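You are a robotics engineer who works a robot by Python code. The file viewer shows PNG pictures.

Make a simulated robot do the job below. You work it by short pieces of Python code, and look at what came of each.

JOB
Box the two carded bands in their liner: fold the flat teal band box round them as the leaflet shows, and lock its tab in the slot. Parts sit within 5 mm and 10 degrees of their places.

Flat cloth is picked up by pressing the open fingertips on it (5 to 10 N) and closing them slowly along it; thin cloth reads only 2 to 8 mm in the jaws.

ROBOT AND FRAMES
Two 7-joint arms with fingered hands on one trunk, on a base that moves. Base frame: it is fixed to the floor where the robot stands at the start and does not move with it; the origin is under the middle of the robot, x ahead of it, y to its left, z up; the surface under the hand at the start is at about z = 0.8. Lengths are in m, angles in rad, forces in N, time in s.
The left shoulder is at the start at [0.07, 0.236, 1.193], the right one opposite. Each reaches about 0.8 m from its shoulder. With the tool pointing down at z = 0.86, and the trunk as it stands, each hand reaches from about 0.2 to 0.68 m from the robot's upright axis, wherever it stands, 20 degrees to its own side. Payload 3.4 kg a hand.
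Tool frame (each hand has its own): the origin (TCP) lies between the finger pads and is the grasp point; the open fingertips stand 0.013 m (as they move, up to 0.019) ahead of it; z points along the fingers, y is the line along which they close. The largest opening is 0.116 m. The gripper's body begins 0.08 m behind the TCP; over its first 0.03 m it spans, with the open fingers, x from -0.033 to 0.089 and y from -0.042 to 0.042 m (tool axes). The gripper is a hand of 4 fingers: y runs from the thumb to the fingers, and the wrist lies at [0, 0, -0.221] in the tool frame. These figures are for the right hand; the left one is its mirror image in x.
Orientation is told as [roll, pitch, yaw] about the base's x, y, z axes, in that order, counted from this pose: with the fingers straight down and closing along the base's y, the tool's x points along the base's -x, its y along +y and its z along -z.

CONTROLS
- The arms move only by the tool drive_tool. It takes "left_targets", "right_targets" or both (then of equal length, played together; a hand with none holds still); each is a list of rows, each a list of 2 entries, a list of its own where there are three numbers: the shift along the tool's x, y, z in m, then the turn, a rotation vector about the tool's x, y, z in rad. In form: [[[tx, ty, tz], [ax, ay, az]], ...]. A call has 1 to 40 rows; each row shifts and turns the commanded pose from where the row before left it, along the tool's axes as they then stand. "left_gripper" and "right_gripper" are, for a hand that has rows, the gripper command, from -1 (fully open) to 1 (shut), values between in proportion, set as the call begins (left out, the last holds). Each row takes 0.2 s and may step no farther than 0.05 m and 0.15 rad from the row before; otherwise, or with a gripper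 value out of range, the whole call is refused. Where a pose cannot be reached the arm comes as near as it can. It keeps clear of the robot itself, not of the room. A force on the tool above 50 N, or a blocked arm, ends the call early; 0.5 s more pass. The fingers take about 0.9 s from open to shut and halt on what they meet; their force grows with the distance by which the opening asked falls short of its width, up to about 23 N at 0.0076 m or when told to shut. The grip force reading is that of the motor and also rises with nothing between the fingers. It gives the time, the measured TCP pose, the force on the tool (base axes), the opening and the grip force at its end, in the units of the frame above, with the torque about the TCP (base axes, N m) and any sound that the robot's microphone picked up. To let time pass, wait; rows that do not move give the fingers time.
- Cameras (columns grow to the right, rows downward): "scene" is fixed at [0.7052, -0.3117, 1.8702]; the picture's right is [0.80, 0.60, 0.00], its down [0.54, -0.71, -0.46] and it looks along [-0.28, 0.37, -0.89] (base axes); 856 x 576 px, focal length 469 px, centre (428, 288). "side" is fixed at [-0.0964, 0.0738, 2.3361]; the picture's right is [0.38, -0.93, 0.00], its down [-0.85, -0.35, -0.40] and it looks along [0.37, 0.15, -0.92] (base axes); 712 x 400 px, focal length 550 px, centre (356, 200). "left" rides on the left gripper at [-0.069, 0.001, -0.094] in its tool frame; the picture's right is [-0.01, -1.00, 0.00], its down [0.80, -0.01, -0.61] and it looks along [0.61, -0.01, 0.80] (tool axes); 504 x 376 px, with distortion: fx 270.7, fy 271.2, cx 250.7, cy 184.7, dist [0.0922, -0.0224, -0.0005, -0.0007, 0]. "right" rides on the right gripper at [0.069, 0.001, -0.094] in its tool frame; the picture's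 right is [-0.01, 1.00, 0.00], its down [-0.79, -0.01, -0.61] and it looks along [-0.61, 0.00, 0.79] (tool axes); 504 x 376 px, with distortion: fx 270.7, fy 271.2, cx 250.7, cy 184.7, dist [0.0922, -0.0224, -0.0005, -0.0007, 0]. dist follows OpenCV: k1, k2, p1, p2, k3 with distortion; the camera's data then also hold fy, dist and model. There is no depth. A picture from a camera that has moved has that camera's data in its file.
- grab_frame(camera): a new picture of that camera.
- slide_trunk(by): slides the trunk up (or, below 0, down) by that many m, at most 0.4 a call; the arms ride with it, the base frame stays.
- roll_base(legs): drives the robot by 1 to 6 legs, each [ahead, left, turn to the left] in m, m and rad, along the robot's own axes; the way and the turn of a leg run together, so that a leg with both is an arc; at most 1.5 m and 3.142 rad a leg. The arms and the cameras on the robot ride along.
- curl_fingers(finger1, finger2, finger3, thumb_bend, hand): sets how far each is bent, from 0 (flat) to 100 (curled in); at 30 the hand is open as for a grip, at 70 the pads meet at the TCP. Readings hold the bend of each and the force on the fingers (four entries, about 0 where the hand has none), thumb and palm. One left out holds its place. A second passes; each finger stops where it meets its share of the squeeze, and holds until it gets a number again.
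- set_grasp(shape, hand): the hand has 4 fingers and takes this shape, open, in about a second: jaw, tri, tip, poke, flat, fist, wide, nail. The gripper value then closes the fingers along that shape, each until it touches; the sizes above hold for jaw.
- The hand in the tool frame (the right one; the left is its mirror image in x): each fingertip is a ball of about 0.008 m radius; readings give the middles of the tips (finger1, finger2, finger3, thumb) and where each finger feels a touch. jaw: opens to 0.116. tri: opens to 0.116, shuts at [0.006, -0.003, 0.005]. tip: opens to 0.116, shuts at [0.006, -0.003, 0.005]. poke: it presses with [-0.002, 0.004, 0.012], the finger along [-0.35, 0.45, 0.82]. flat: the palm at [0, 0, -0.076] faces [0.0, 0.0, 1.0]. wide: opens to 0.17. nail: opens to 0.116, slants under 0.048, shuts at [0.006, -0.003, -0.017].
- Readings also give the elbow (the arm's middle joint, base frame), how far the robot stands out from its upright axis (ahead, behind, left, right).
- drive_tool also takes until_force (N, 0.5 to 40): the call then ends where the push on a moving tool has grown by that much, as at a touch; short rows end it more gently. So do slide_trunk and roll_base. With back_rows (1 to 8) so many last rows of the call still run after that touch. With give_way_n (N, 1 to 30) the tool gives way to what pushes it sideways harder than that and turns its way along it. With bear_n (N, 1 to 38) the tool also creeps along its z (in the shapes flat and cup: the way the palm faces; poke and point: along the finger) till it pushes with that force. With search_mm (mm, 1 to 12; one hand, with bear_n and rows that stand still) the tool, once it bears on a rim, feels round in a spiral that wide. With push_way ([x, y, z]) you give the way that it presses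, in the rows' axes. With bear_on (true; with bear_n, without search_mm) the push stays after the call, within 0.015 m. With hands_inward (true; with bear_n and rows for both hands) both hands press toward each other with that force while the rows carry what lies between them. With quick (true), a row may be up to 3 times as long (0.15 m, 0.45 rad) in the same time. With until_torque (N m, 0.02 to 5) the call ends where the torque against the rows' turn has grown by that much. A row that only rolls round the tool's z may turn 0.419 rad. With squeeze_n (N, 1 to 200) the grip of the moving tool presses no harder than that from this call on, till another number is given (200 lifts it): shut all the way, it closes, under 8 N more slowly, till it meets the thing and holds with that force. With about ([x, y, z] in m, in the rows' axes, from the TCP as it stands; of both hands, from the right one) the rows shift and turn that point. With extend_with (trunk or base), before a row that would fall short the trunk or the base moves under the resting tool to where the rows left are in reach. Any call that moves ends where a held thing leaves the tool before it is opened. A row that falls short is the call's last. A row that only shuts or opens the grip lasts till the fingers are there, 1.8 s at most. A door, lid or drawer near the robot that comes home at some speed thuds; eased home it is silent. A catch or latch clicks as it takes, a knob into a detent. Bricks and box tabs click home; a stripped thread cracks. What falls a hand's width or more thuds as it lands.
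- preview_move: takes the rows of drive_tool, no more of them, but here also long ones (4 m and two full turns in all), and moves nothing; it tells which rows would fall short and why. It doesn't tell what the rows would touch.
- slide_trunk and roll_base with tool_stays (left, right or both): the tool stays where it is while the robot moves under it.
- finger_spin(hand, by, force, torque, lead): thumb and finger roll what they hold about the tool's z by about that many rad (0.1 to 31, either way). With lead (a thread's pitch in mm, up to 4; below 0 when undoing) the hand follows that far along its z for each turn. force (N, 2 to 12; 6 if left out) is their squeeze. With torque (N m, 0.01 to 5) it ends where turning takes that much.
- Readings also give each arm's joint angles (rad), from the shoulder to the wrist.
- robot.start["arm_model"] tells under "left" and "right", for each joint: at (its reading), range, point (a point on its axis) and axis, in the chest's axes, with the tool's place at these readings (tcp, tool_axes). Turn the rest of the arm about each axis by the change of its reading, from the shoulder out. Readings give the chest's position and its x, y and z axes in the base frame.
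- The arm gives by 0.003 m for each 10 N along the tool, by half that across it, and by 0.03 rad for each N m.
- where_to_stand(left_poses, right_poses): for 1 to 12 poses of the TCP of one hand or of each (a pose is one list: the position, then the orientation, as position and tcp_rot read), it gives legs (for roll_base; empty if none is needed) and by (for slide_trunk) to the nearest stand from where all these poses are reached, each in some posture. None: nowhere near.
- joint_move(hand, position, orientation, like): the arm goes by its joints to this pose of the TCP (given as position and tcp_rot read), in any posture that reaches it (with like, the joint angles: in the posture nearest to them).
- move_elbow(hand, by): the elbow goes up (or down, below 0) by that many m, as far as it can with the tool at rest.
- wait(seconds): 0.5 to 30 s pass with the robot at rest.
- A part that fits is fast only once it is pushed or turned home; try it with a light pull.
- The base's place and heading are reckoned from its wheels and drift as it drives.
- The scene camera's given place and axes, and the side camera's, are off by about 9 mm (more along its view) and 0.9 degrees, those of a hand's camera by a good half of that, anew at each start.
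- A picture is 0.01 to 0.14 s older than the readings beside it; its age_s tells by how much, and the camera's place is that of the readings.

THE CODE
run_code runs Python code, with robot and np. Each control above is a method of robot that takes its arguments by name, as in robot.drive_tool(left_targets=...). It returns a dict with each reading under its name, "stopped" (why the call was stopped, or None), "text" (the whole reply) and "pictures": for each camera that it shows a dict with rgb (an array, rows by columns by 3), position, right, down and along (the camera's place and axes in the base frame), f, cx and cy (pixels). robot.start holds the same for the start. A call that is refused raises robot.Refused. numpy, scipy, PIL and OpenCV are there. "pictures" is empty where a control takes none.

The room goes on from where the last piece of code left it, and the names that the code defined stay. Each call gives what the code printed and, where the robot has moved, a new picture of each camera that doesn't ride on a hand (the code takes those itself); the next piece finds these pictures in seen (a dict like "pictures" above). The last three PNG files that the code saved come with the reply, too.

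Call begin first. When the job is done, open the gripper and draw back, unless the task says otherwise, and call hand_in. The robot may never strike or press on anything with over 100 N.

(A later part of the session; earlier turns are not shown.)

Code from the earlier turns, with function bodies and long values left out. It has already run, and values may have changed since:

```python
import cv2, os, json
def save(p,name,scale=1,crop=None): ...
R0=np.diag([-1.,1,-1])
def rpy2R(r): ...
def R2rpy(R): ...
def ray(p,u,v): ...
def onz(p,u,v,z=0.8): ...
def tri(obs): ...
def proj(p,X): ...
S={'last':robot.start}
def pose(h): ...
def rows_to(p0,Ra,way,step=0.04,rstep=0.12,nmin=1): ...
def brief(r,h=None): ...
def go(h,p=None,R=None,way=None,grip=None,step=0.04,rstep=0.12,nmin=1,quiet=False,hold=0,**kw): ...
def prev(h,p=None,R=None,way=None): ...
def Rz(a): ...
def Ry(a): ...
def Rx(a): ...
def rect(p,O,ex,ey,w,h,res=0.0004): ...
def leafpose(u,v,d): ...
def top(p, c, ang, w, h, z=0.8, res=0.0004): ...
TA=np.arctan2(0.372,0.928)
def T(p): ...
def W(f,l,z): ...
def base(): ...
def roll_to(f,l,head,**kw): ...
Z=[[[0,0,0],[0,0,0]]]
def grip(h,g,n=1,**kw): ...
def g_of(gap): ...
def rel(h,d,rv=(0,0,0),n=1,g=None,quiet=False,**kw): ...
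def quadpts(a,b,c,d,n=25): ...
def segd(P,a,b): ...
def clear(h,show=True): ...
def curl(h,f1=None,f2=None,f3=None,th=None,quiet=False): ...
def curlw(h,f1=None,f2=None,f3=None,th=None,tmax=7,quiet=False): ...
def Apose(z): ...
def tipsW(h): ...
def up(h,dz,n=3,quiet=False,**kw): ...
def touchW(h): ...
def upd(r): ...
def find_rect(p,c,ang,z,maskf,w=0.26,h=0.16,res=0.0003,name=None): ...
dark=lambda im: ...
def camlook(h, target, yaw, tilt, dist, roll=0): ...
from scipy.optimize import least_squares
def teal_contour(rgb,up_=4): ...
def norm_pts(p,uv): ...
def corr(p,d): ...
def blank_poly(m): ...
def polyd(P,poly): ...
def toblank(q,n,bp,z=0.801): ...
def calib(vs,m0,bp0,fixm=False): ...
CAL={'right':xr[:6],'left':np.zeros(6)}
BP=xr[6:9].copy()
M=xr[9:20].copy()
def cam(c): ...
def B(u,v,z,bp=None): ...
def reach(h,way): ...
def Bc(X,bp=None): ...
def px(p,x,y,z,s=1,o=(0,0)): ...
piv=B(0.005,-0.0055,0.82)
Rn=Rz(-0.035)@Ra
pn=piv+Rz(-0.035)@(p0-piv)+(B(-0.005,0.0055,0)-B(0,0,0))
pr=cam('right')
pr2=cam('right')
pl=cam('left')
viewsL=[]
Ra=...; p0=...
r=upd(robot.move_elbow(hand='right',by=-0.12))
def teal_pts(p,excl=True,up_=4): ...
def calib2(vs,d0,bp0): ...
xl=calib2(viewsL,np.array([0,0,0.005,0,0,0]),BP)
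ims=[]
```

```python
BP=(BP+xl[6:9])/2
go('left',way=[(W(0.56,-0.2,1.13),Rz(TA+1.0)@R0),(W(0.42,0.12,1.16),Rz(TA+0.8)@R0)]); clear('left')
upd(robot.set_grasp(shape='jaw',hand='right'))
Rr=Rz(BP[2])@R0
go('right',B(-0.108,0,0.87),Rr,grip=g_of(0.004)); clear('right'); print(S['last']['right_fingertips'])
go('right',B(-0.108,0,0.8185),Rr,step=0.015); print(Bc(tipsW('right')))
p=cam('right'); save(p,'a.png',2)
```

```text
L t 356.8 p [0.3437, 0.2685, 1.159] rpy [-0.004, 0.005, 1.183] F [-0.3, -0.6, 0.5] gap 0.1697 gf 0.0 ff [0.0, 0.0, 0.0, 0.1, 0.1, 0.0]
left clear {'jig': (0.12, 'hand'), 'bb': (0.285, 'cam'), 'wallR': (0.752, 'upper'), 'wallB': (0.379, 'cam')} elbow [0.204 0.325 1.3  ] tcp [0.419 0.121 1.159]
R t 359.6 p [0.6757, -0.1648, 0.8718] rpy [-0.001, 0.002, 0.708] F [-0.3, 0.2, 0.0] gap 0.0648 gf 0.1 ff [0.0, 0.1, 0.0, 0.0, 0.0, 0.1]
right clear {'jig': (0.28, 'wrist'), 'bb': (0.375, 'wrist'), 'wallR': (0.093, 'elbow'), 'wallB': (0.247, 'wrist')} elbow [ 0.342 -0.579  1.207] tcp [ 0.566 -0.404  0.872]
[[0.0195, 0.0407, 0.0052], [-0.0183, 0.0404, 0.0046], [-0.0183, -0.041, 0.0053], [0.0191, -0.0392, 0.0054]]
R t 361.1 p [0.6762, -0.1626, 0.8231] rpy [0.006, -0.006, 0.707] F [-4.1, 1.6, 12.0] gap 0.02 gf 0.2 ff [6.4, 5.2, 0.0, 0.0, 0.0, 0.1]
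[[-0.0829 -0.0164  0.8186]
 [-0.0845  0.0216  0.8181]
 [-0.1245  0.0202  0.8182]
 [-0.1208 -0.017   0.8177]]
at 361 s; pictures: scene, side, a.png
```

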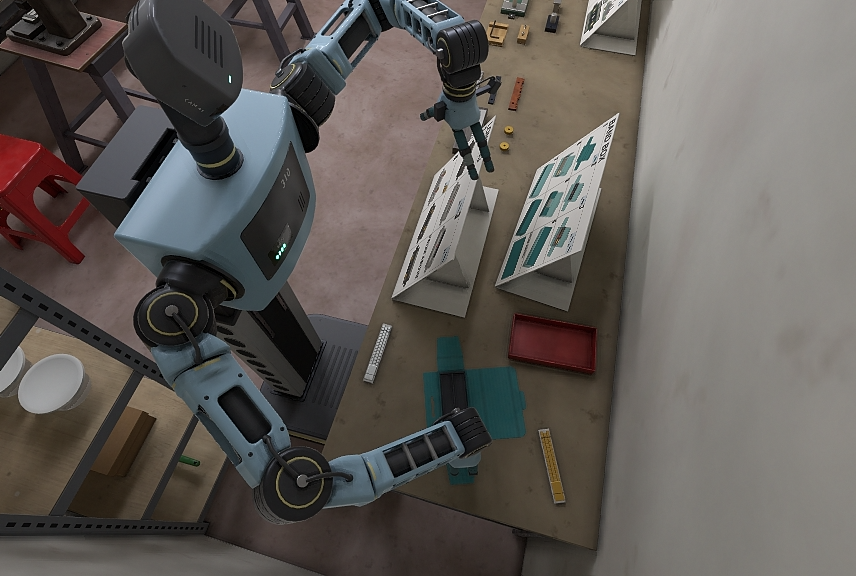

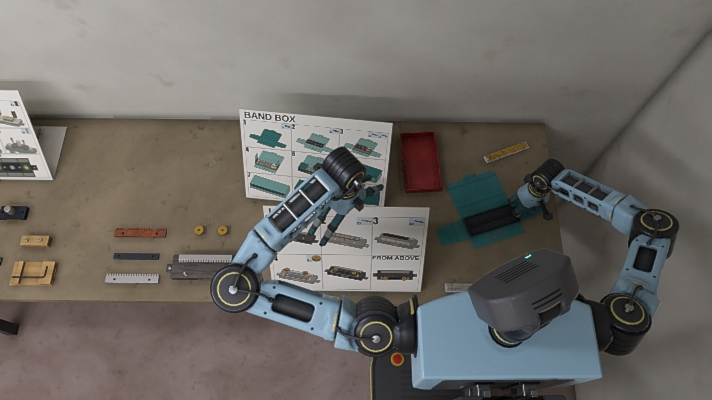

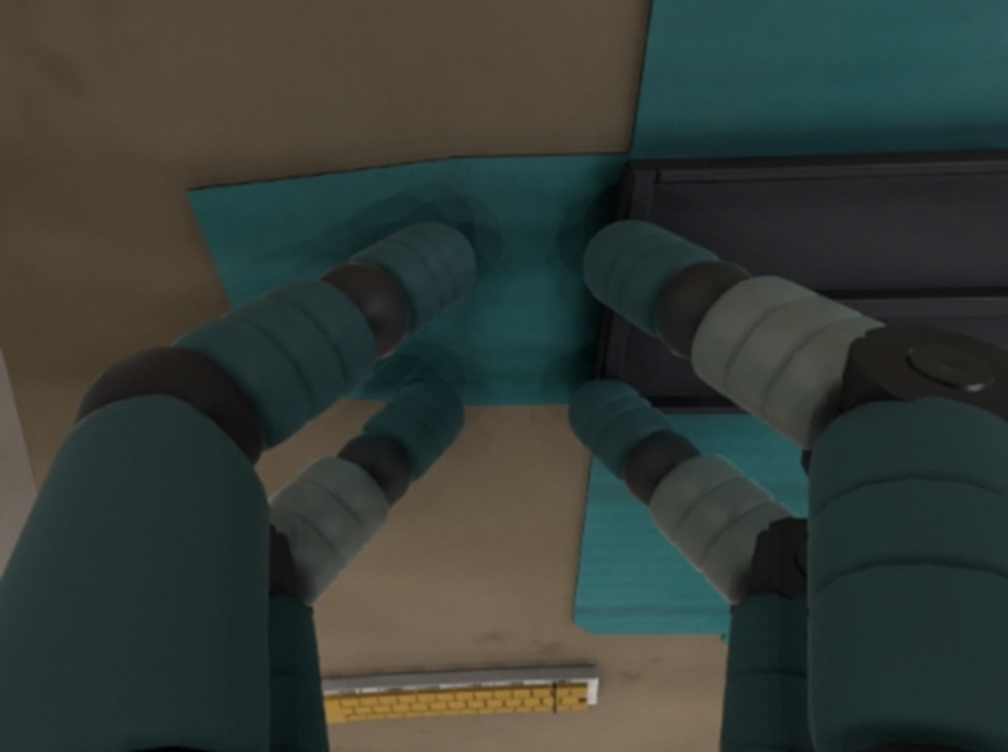

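```python
CMD={}
def setgap(h,gap,tol=0.003,tmax=5,**kw):
    for i in range(tmax):
        r=grip(h,g_of(gap),**kw)
        if abs(r[h+'_finger_gap']-gap)<tol: break
    return r
up('right',0.015,n=3)
r=setgap('right',0.012); print(r['right_finger_gap'],r['right_fingertips'])
go('right',B(-0.113,0,0.836),Rr,quiet=True)
r=go('right',B(-0.113,0,0.8185),Rr,step=0.004,until_force=2); print(Bc(tipsW('right')))
p=cam('right'); 
def overlay(p,z=0.809,bp=None,res=0.0002,w=0.26,h=0.12,c=(0,0)):
    bp=BP if bp is None else bp
    im=top(p,B(c[0],c[1],0,bp),bp[2],w,h,z=z,res=res).copy()
    for u in (-0.0815,0,0.0815): x=int((w/2-(u-c[0]))/res); cv2.line(im,(x,0),(x,3000),(255,255,0),1)
    for v in (-0.0323,0,0.0323): y=int((h/2-(v-c[1]))/res); cv2.line(im,(0,y),(3000,y),(255,255,0),1)
    return im
save(np.vstack([overlay(p,0.809),overlay(p,0.8015)]),'a.png')
```

```text
R t 363.7 p [0.6796, -0.1676, 0.8323] rpy [-0.002, -0.003, 0.707] F [0.0, -0.1, -0.3] gap 0.0052 gf 0.1 ff [0.1, 0.0, 0.0, 0.1, 0.0, 0.0]
0.0129 [[0.0191, 0.0143, 0.0037], [-0.019, 0.0146, 0.0045], [-0.0192, -0.0141, 0.004], [0.0189, -0.0138, 0.0035]]
R t 366.4 p [0.6799, -0.1697, 0.8196] rpy [0.008, 0.006, 0.713] F [0.5, 0.2, -0.1] gap 0.013 gf 0.0 ff [0.0, 0.0, 0.0, 0.0, 0.1, 0.1]
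[[-0.0985 -0.019   0.8161]
 [-0.0981  0.0191  0.8151]
 [-0.1268  0.0194  0.8154]
 [-0.1266 -0.0187  0.8161]]
at 366 s; pictures: scene, side, a.png
```

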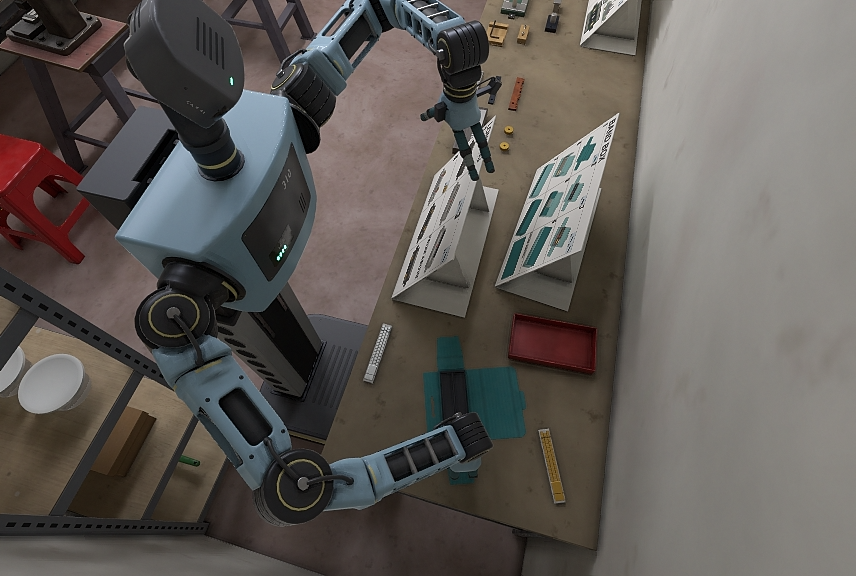

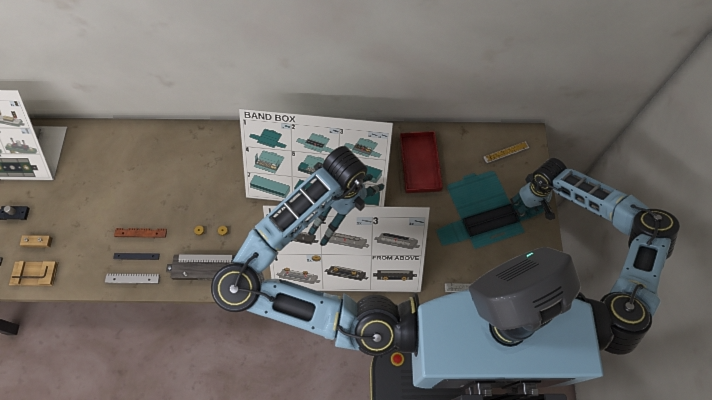

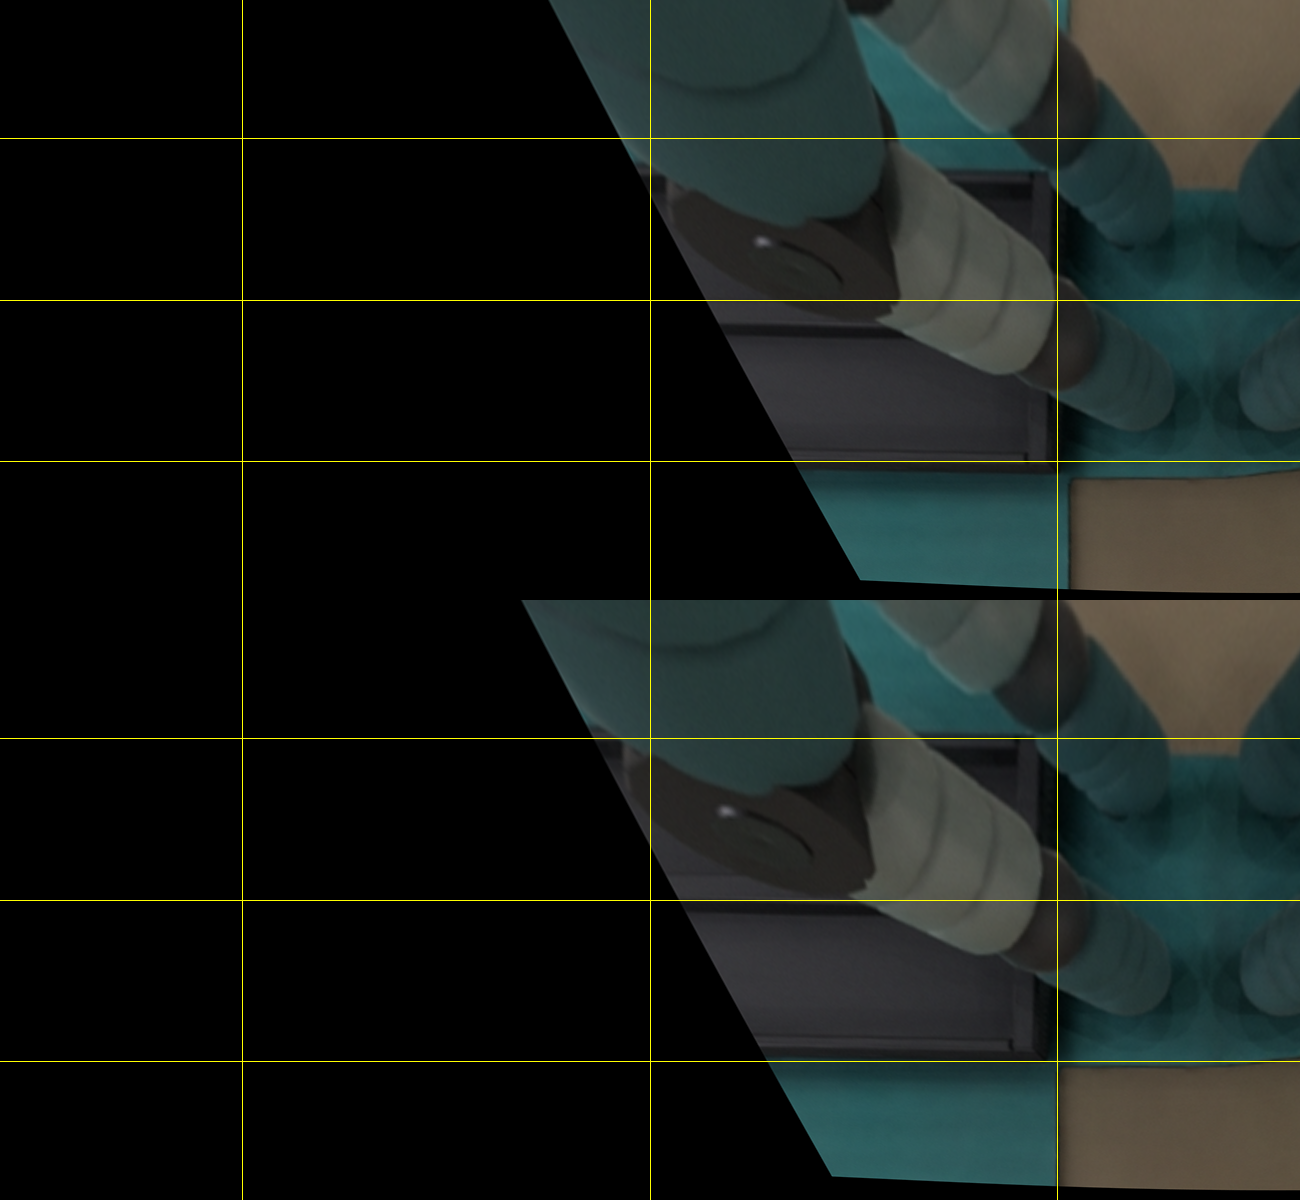

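```python
up('right',0.03,n=2,quiet=True)
go('right',B(0,-0.02,0.91),Rz(BP[2])@R0@Ry(0.3),quiet=True); clear('right')
upd(robot.set_grasp(shape='wide',hand='right'))
def fit_blank(p,bp0,tol=0.008,excl=None,parts=None,verbose=True):
    poly=blank_poly(M); n=norm_pts(p,teal_pts(p)); bp=np.array(bp0,float)
    for t in (tol,0.003):
        Y=toblank(p,n,bp); k=(np.abs(polyd(Y,poly))<t)&~((np.abs(Y[:,0])<0.098)&(np.abs(Y[:,1])<0.047))
        if parts is not None: k&=parts(Y)
        s=least_squares(lambda x:polyd(toblank(p,n[k],x),poly)*1000,bp,loss='soft_l1',f_scale=0.3,x_scale=0.001); bp=s.x
    if verbose: print('blank',bp,'shift',Bc(np.array([bp[0],bp[1],0]),np.array(bp0))[:2],round(bp[2]-bp0[2],4),'n',k.sum(),'rms',np.median(np.abs(s.fun)).round(2))
    return bp
p=cam('right'); bp=fit_blank(p,BP)
save(overlay(p,0.809,bp,res=0.00016,w=0.22,h=0.1),'a.png')
```

```text
right clear {'jig': (0.178, 'wrist'), 'bb': (0.267, 'wrist'), 'wallR': (0.161, 'elbow'), 'wallB': (0.24, 'wrist')} elbow [ 0.383 -0.511  1.213] tcp [ 0.512 -0.309  0.911]
blank [ 0.6055 -0.0847  0.7098] shift [ 0.0002 -0.0009] 0.0003 n 462 rms 0.31
at 370 s; pictures: scene, side, a.png
```

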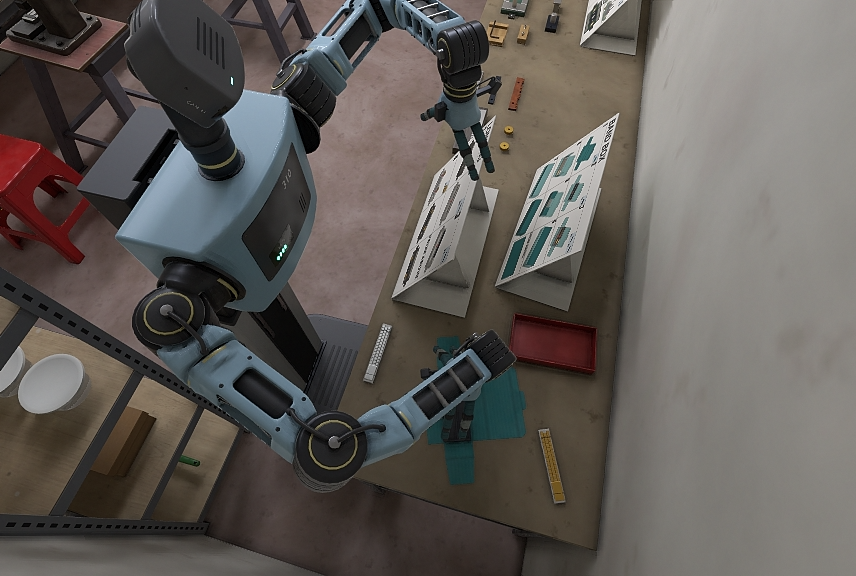

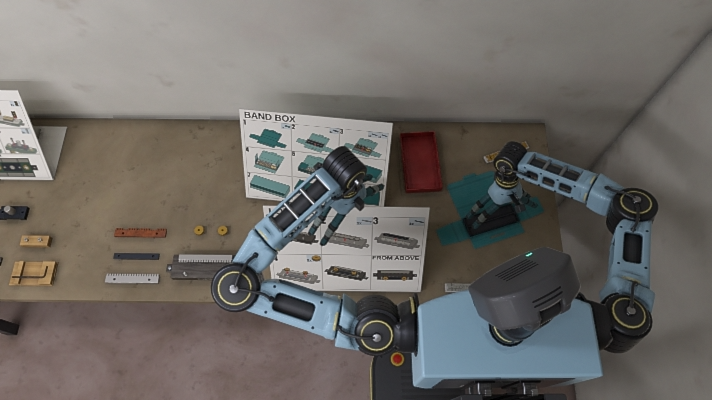

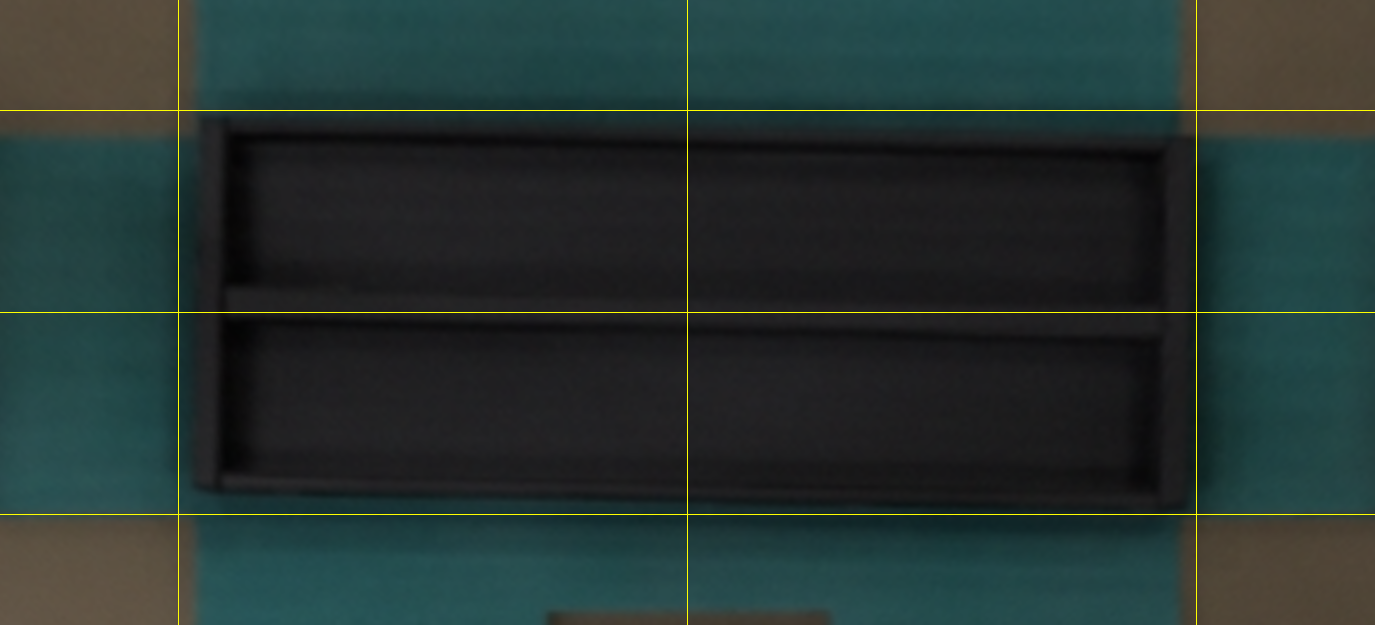

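```python
SC=W(0.329,-0.227,0.8)
P,R=camlook('right',SC,TA+np.pi/2,0.1,0.19)
if reach('right',[(P,R)]):
    go('right',P,R,hold=1); clear('right'); ps1=cam('right')
P,R=camlook('right',SC+[0,0,0.003],TA+0.5,-0.1,0.17)
if reach('right',[(P,R)]):
    go('right',P,R,hold=1); clear('right'); ps2=cam('right')
save(ps1,'a.png',2.5); save(ps2,'b.png',2.5)
save(np.vstack([top(q,SC,TA,0.2,0.06,z=z,res=0.00015) for q in (ps1,ps2) for z in (0.805,)]),'c.png')
```

```text
R t 372.5 p [0.4056, -0.1273, 0.8614] rpy [-0.002, 0.099, 1.949] F [-0.1, -0.1, -0.2] gap 0.1688 gf 0.1 ff [0.1, 0.0, 0.0, 0.0, 0.0, 0.1]
right clear {'jig': (0.144, 'hand'), 'bb': (0.351, 'hand'), 'wallR': (0.144, 'elbow'), 'wallB': (0.437, 'elbow')} elbow [ 0.37  -0.528  1.195] tcp [ 0.329 -0.269  0.861]
R t 375.1 p [0.3661, -0.1186, 0.8403] rpy [0.005, -0.096, 0.877] F [0.3, 0.3, -0.3] gap 0.1689 gf 0.1 ff [0.0, 0.0, 0.0, 0.0, 0.0, 0.0]
right clear {'jig': (0.142, 'hand'), 'bb': (0.363, 'hand'), 'wallR': (0.123, 'elbow'), 'wallB': (0.48, 'elbow')} elbow [ 0.327 -0.549  1.134] tcp [ 0.296 -0.246  0.84 ]
at 375 s; pictures: scene, side, a.png, b.png, c.png
```

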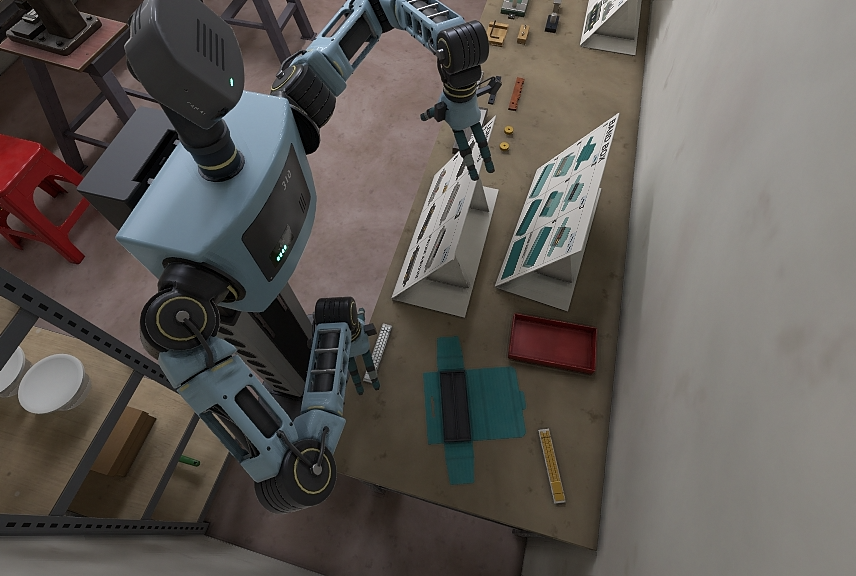

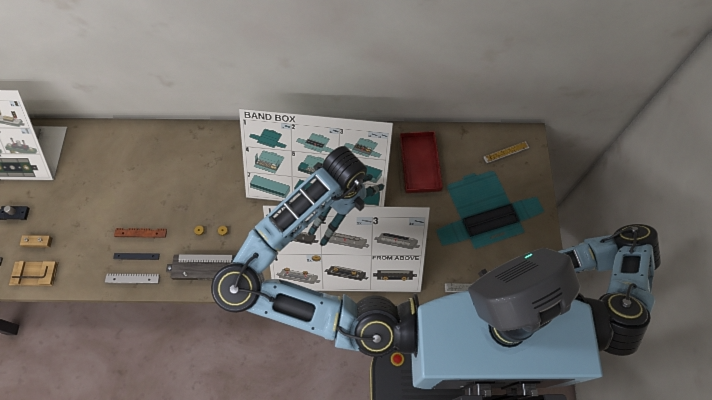

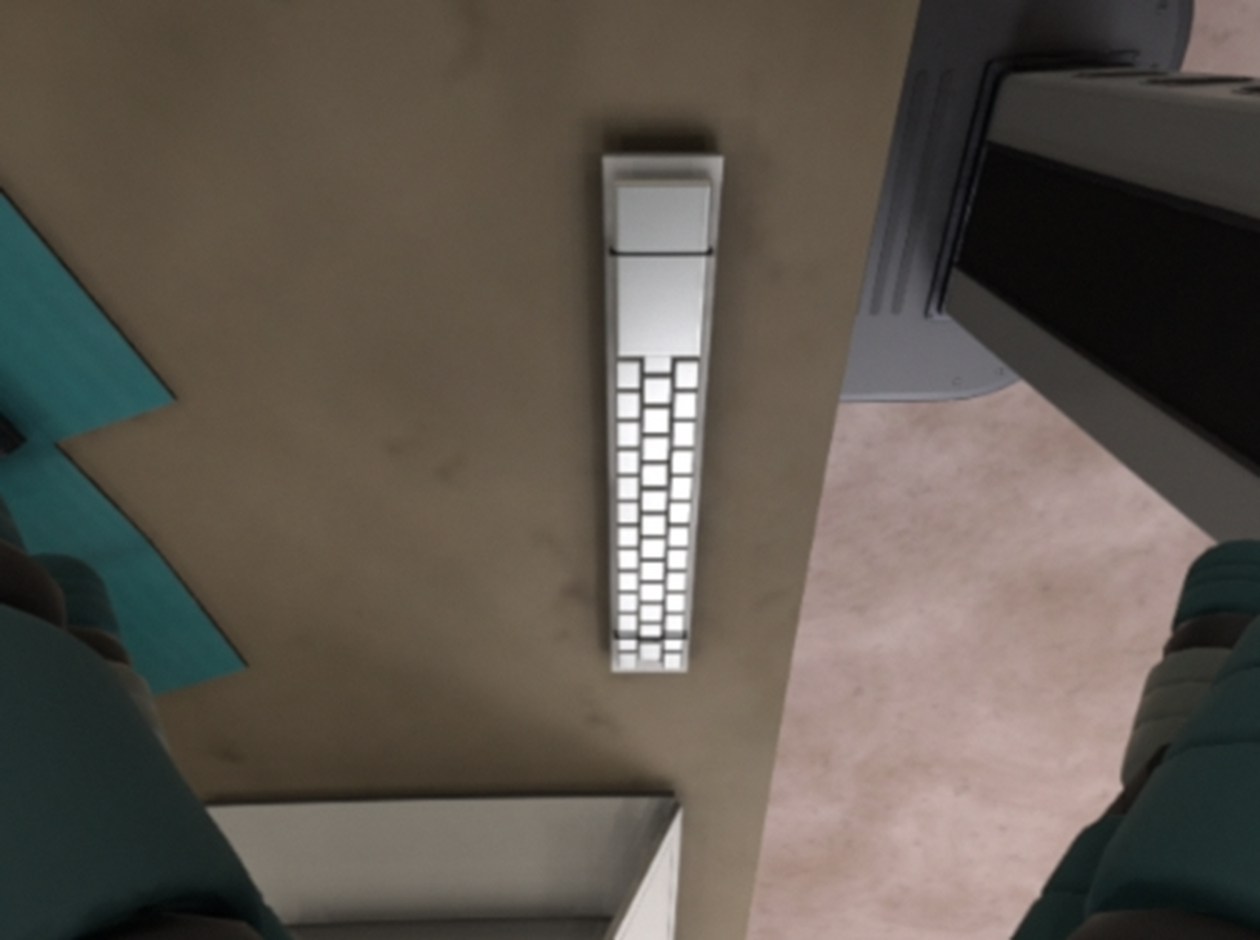

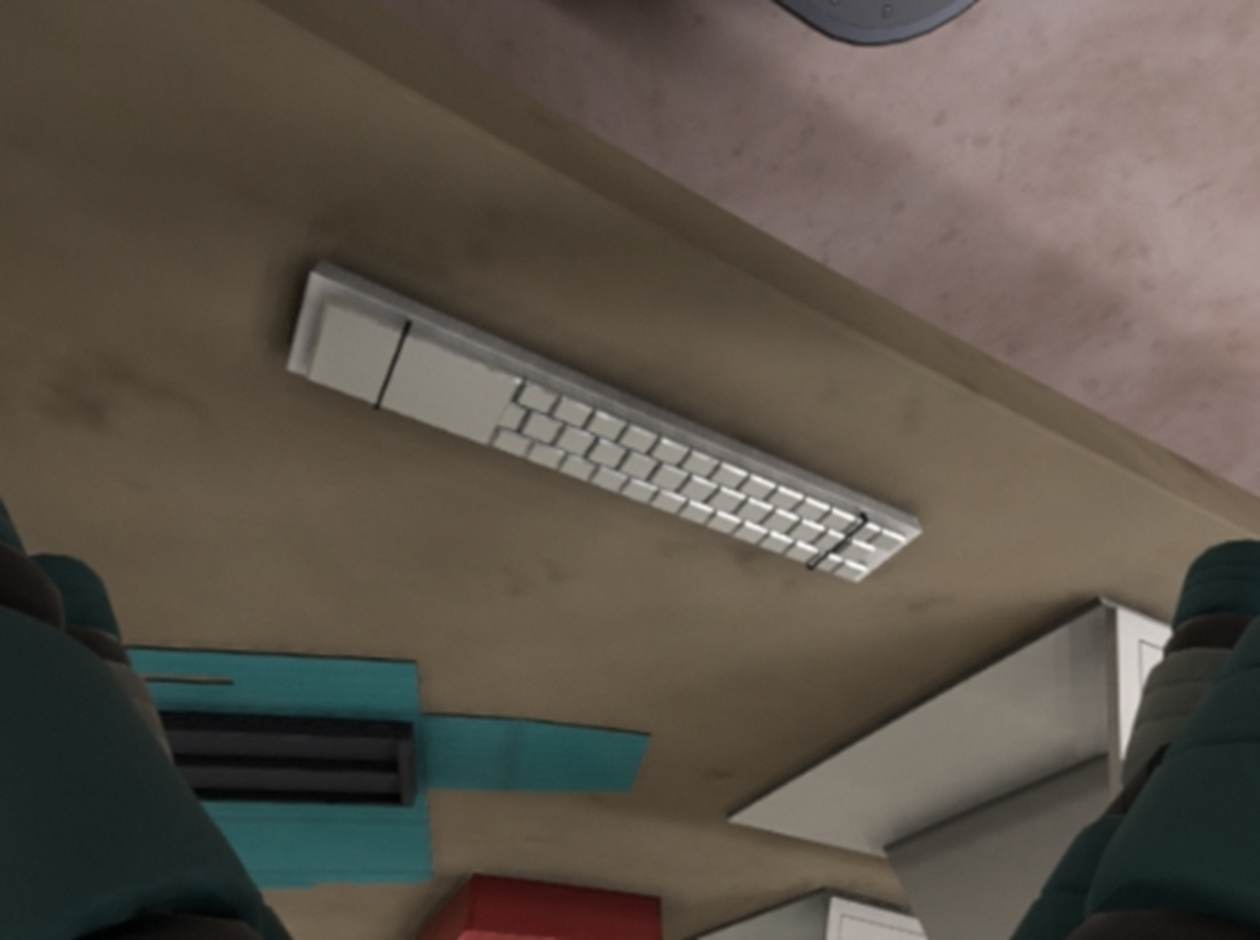

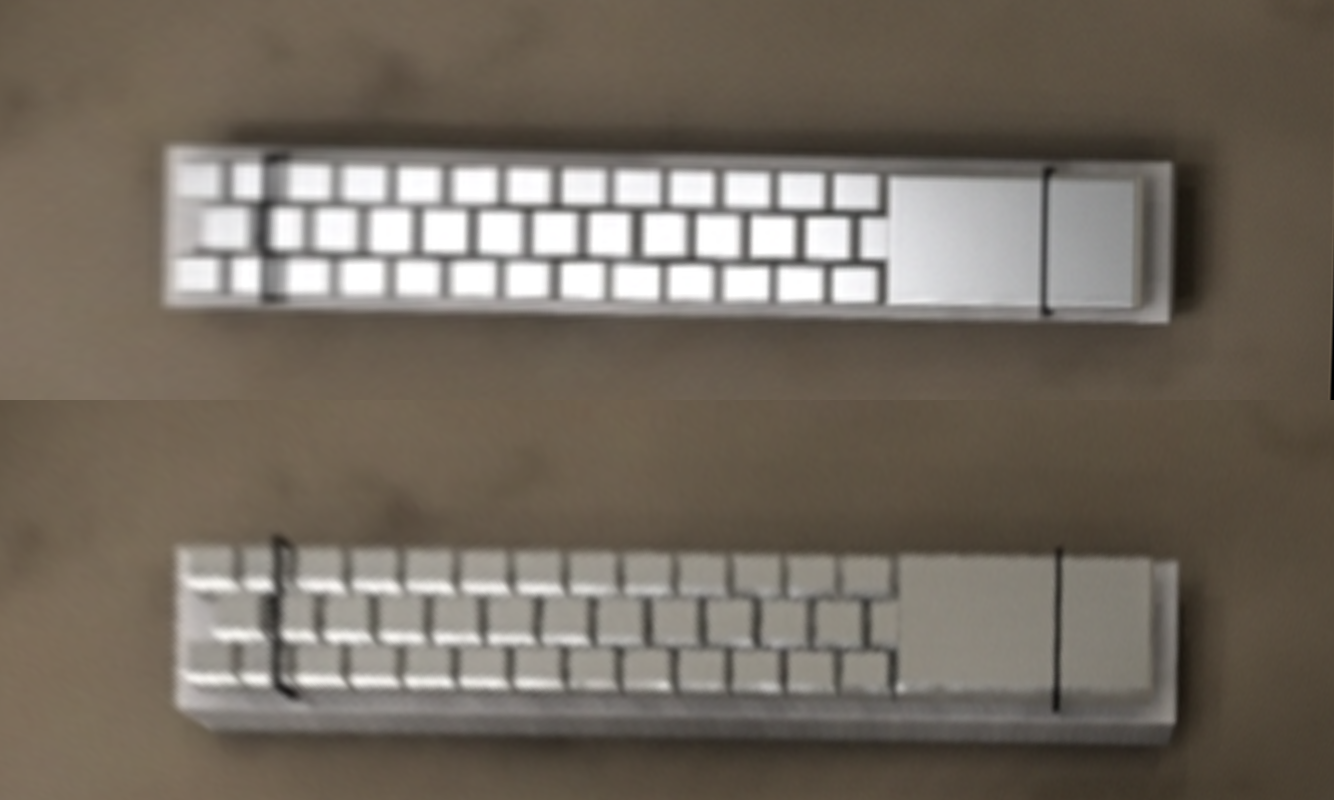

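```python
SC=W(0.3238,-0.2278,0); sang=TA-0.015
Rs=Rz(sang+np.pi/2)@R0
go('right',SC+[0,0,0.85],Rs,quiet=True)
upd(robot.set_grasp(shape='nail',hand='right'))
r=setgap('right',0.036,squeeze_n=12); r=grip('right',g_of(0.036),n=3); print(r['right_finger_gap'],r['right_fingertips'])
go('right',SC+[0,0,0.812],Rs,step=0.015,hold=1)
p=cam('right'); save(p,'a.png',2)
```

```text
0.037 [[0.0187, 0.0249, -0.0159], [-0.0194, 0.0252, -0.0174], [-0.0192, -0.025, -0.0161], [0.02, -0.0248, -0.0165]]
R t 381.9 p [0.3855, -0.0904, 0.8114] rpy [0.001, 0.005, 1.933] F [-0.3, 0.4, -0.1] gap 0.037 gf 0.0 ff [0.1, 0.0, 0.0, 0.1, 0.1, 0.1]
at 382 s; pictures: scene, side, a.png
```

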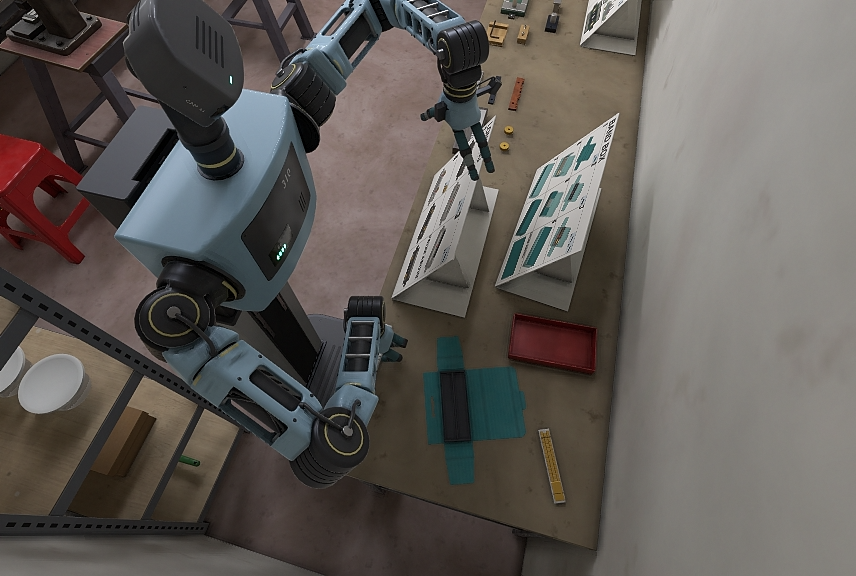

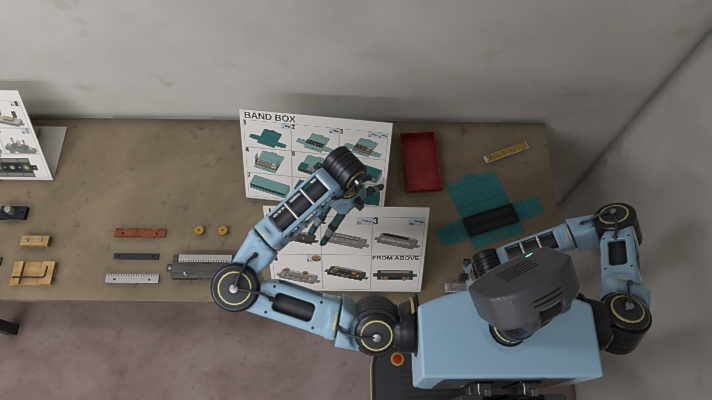

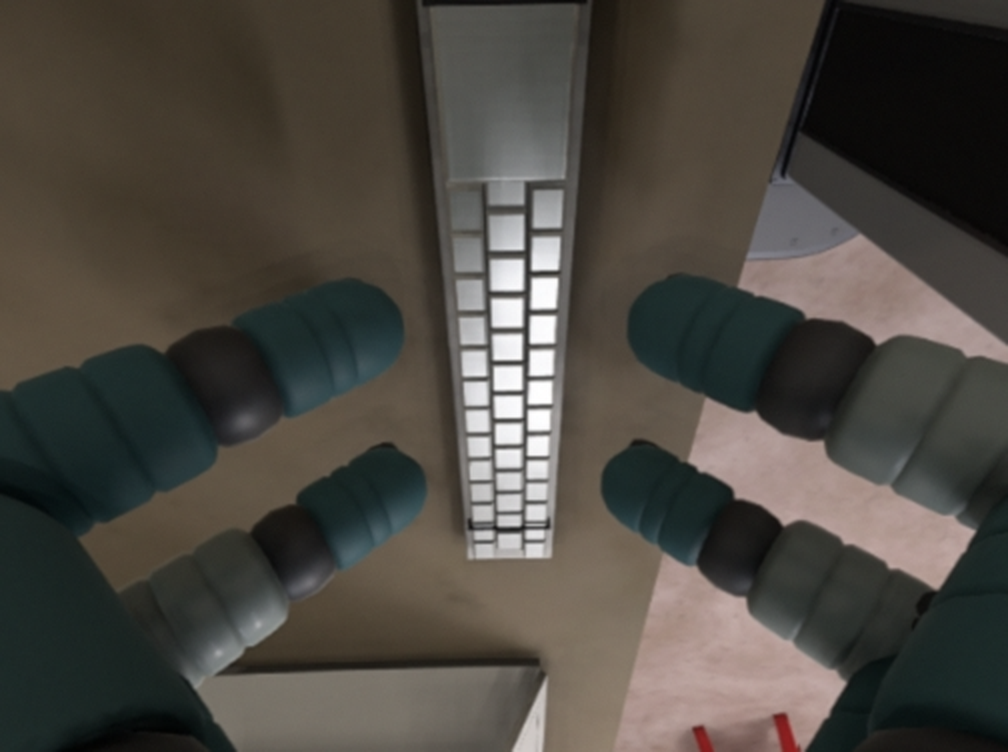

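```python
rel('right',[0,-0.001,0.014],n=3,quiet=True)
r=upd(robot.drive_tool(right_targets=Z*6,bear_n=3)); brief(r,'right'); print(r.get('right_touch'))
r=grip('right',1,n=5,squeeze_n=5,bear_n=3); brief(r,'right'); print(r.get('right_touch'),r['right_fingertips'])
for dz in (0.004,0.004,0.016):
    r=up('right',dz,n=2); print(r.get('right_touch'),r['right_fingertips'])
    if r['stopped']: break
p=cam('right'); save(p,'a.png',2)
```

```text
R t 384.4 p [0.3861, -0.0896, 0.7934] rpy [0.0, 0.004, 1.933] F [0.2, 0.0, 1.5] gap 0.0372 gf 0.0 ff [0.0, 0.3, 0.2, 0.0, 0.9, 0.0]
[None, None, None, [0.0172, -0.0238, -0.0066]]
R t 386.4 p [0.3853, -0.0899, 0.7928] rpy [0.0, 0.004, 1.933] F [-0.1, 0.6, 4.0] gap 0.0191 gf 4.6 ff [2.8, 2.9, 2.9, 0.1, 2.3, 0.0]
[[0.0195, 0.0112, -0.0132], [-0.0197, 0.0128, -0.0149], [-0.0188, -0.0104, -0.0142], [0.0196, -0.011, -0.0139]] [[0.019, 0.0161, -0.0186], [-0.0191, 0.0174, -0.0176], [-0.0197, -0.017, -0.0185], [0.0186, -0.0164, -0.0184]]
R t 387.5 p [0.3869, -0.0905, 0.7943] rpy [0.001, 0.005, 1.933] F [-0.6, 0.6, 1.8] gap 0.0154 gf 5.3 ff [2.1, 1.7, 2.0, 0.0, 1.7, 0.0]
[[0.0192, 0.0121, -0.0117], [-0.0184, 0.0121, -0.0115], [-0.0194, -0.0104, -0.0115], [0.0181, -0.0103, -0.0133]] [[0.0187, 0.0149, -0.0179], [-0.0191, 0.0156, -0.0198], [-0.0186, -0.015, -0.019], [0.0186, -0.0149, -0.0183]]
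R t 388.7 p [0.3862, -0.0906, 0.799] rpy [0.0, 0.004, 1.933] F [0.1, -0.3, 0.1] gap 0.0103 gf 4.9 ff [0.0, 0.0, 0.0, 0.0, 0.0, 0.0]
  STOPPED: stopped in row 2 (right hand): the held thing left the tool; the commanded pose is now the measured one
None [[0.0188, 0.0115, -0.0197], [-0.0187, 0.0108, -0.0204], [-0.0191, -0.0106, -0.0202], [0.019, -0.0114, -0.0193]]
at 389 s; pictures: scene, side, a.png
```

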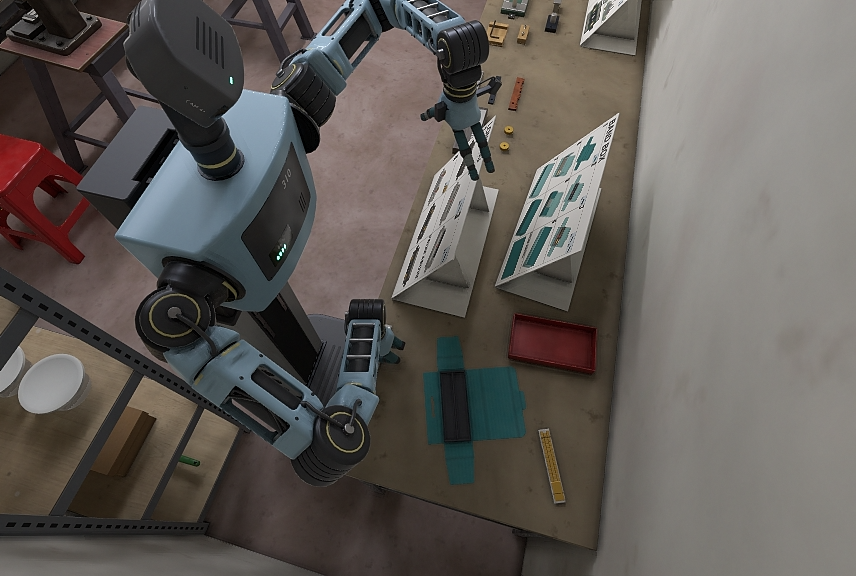

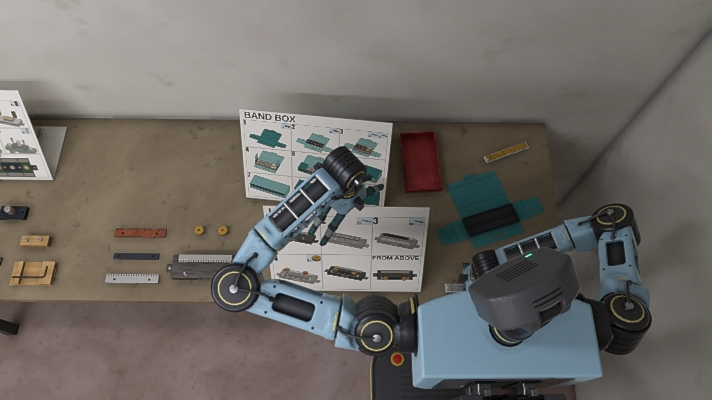

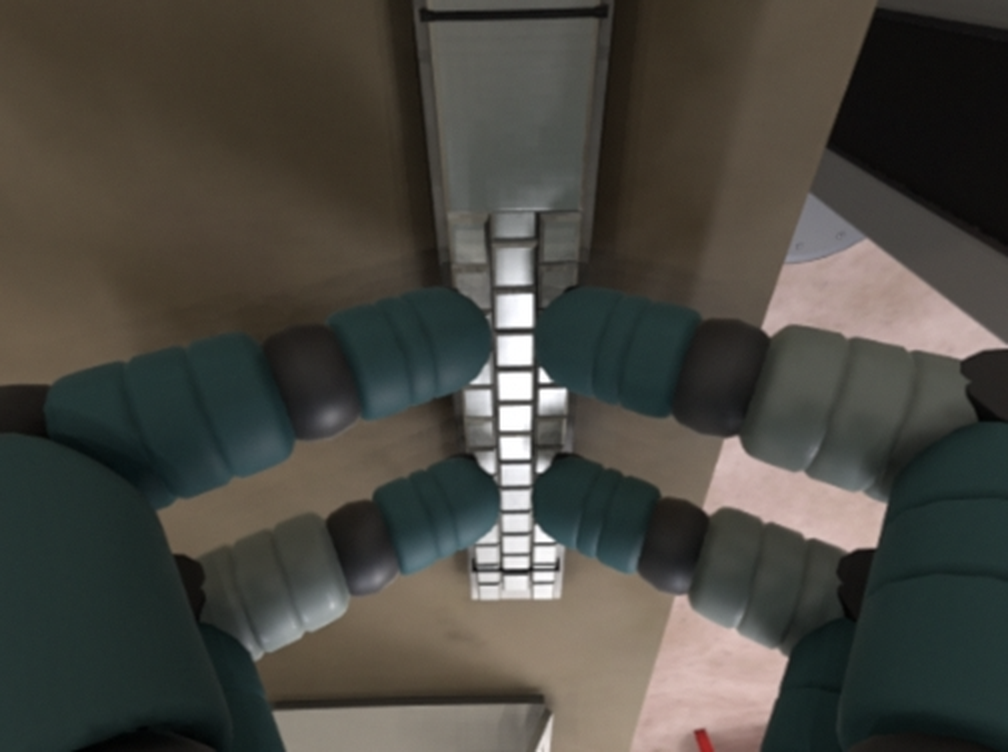

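```python
def st(h):
    r=S['last']; tp=np.array(r[h+'_fingertips']); t=r.get(h+'_touch') or []
    tc=np.array([c for c in t if c]) 
    print('z',r[h+'_position'][2],'Fz',r[h+'_contact_force'][2],'gap',r[h+'_finger_gap'],'ff',r[h+'_finger forces'],'tip|y|,z',np.abs(tp[:,1]).mean().round(4),tp[:,2].mean().round(4),'touch|y|,z',(np.abs(tc[:,1]).mean().round(4),tc[:,2].mean().round(4),len(tc)) if len(tc) else None,r['stopped'] or '')
r=setgap('right',0.034,squeeze_n=8)
rel('right',[0,0,0.0055],n=2,quiet=True); st('right')
r=grip('right',1,n=5,squeeze_n=8); st('right')
for i in range(5):
    r=upd(robot.drive_tool(right_targets=[[[0,0,-0.0006],[0,0,0]]]+Z*4)); st('right')
    if r['stopped'] or r['right_contact_force'][2]<0.6: break
p=cam('right'); save(p,'a.png',2)
```

```text
z 0.7939 Fz -0.7 gap 0.0342 ff [0.0, 0.1, 0.0, 0.0, 0.1, 0.1] tip|y|,z 0.0252 -0.0172 touch|y|,z None 
z 0.7942 Fz 3.4 gap 0.0156 ff [2.8, 2.8, 2.3, 0.1, 2.6, 0.0] tip|y|,z 0.015 -0.0184 touch|y|,z (np.float64(0.0101), np.float64(-0.0136), 4) 
z 0.7942 Fz 2.7 gap 0.0156 ff [2.9, 2.8, 2.3, 0.0, 2.6, 0.0] tip|y|,z 0.015 -0.0184 touch|y|,z (np.float64(0.01), np.float64(-0.0138), 4) 
z 0.7946 Fz 1.8 gap 0.0156 ff [2.3, 1.9, 1.6, 0.0, 2.6, 0.0] tip|y|,z 0.015 -0.0184 touch|y|,z (np.float64(0.0113), np.float64(-0.013), 4) 
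z 0.7967 Fz 2.8 gap 0.0147 ff [5.1, 5.2, 6.1, 0.0, 4.9, 0.0] tip|y|,z 0.0145 -0.0184 touch|y|,z (np.float64(0.0117), np.float64(-0.0105), 4) 
z 0.7966 Fz 2.5 gap 0.0147 ff [5.2, 6.0, 6.9, 0.0, 4.6, 0.0] tip|y|,z 0.0145 -0.0184 touch|y|,z (np.float64(0.0113), np.float64(-0.0105), 4) 
z 0.7967 Fz 1.5 gap 0.0147 ff [5.1, 5.8, 6.7, 0.1, 4.6, 0.1] tip|y|,z 0.0145 -0.0184 touch|y|,z (np.float64(0.0116), np.float64(-0.0106), 4)
at 399 s; pictures: scene, side, a.png
```

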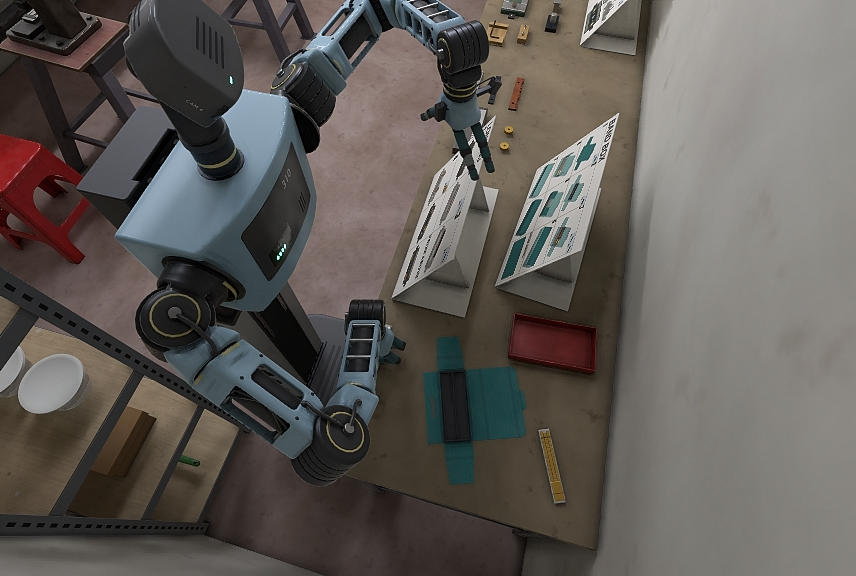

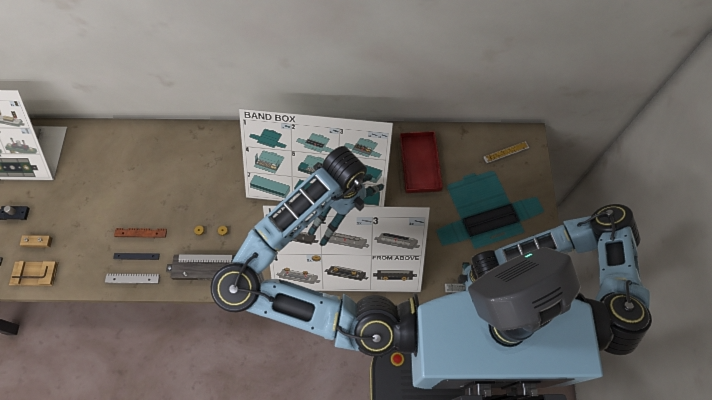

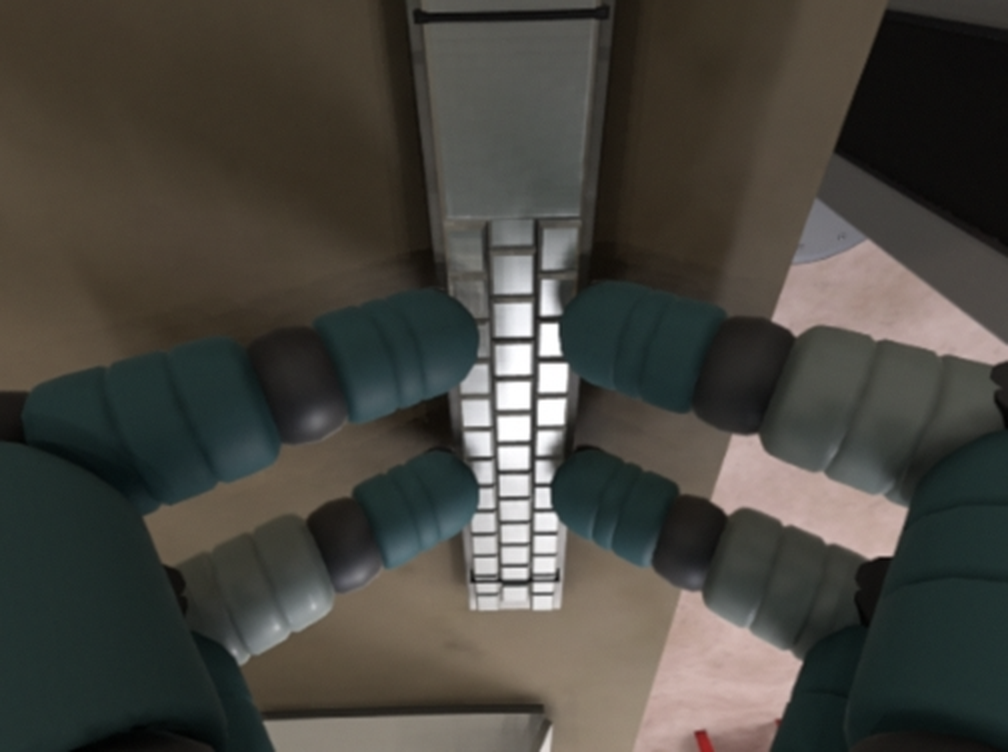

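```python
for dz,n in ((0.002,3),(0.004,3),(0.018,4)):
    r=up('right',dz,n=n,quiet=True); st('right')
    if r['stopped']: break
ph=cam('right'); save(ph,'a.png',2)
def intool(p,h,x,y,zt,s=1):
    P,R=pose(h); o,d=ray(p,(x+0.5)/s-0.5,(y+0.5)/s-0.5); o=R.T@(o-P); d=R.T@d; return o+d*(zt-o[2])/d[2]
```

```text
z 0.7978 Fz -0.7 gap 0.0147 ff [5.1, 5.3, 6.6, 0.0, 4.3, 0.0] tip|y|,z 0.0145 -0.0184 touch|y|,z (np.float64(0.0115), np.float64(-0.0105), 4) 
z 0.8025 Fz -0.5 gap 0.0147 ff [5.0, 5.3, 6.6, 0.0, 4.3, 0.0] tip|y|,z 0.0145 -0.0184 touch|y|,z (np.float64(0.0113), np.float64(-0.0102), 4) 
z 0.8206 Fz -0.8 gap 0.0147 ff [4.9, 5.3, 6.6, 0.0, 4.2, 0.0] tip|y|,z 0.0145 -0.0184 touch|y|,z (np.float64(0.012), np.float64(-0.0106), 4)
at 402 s; pictures: scene, side, a.png
```

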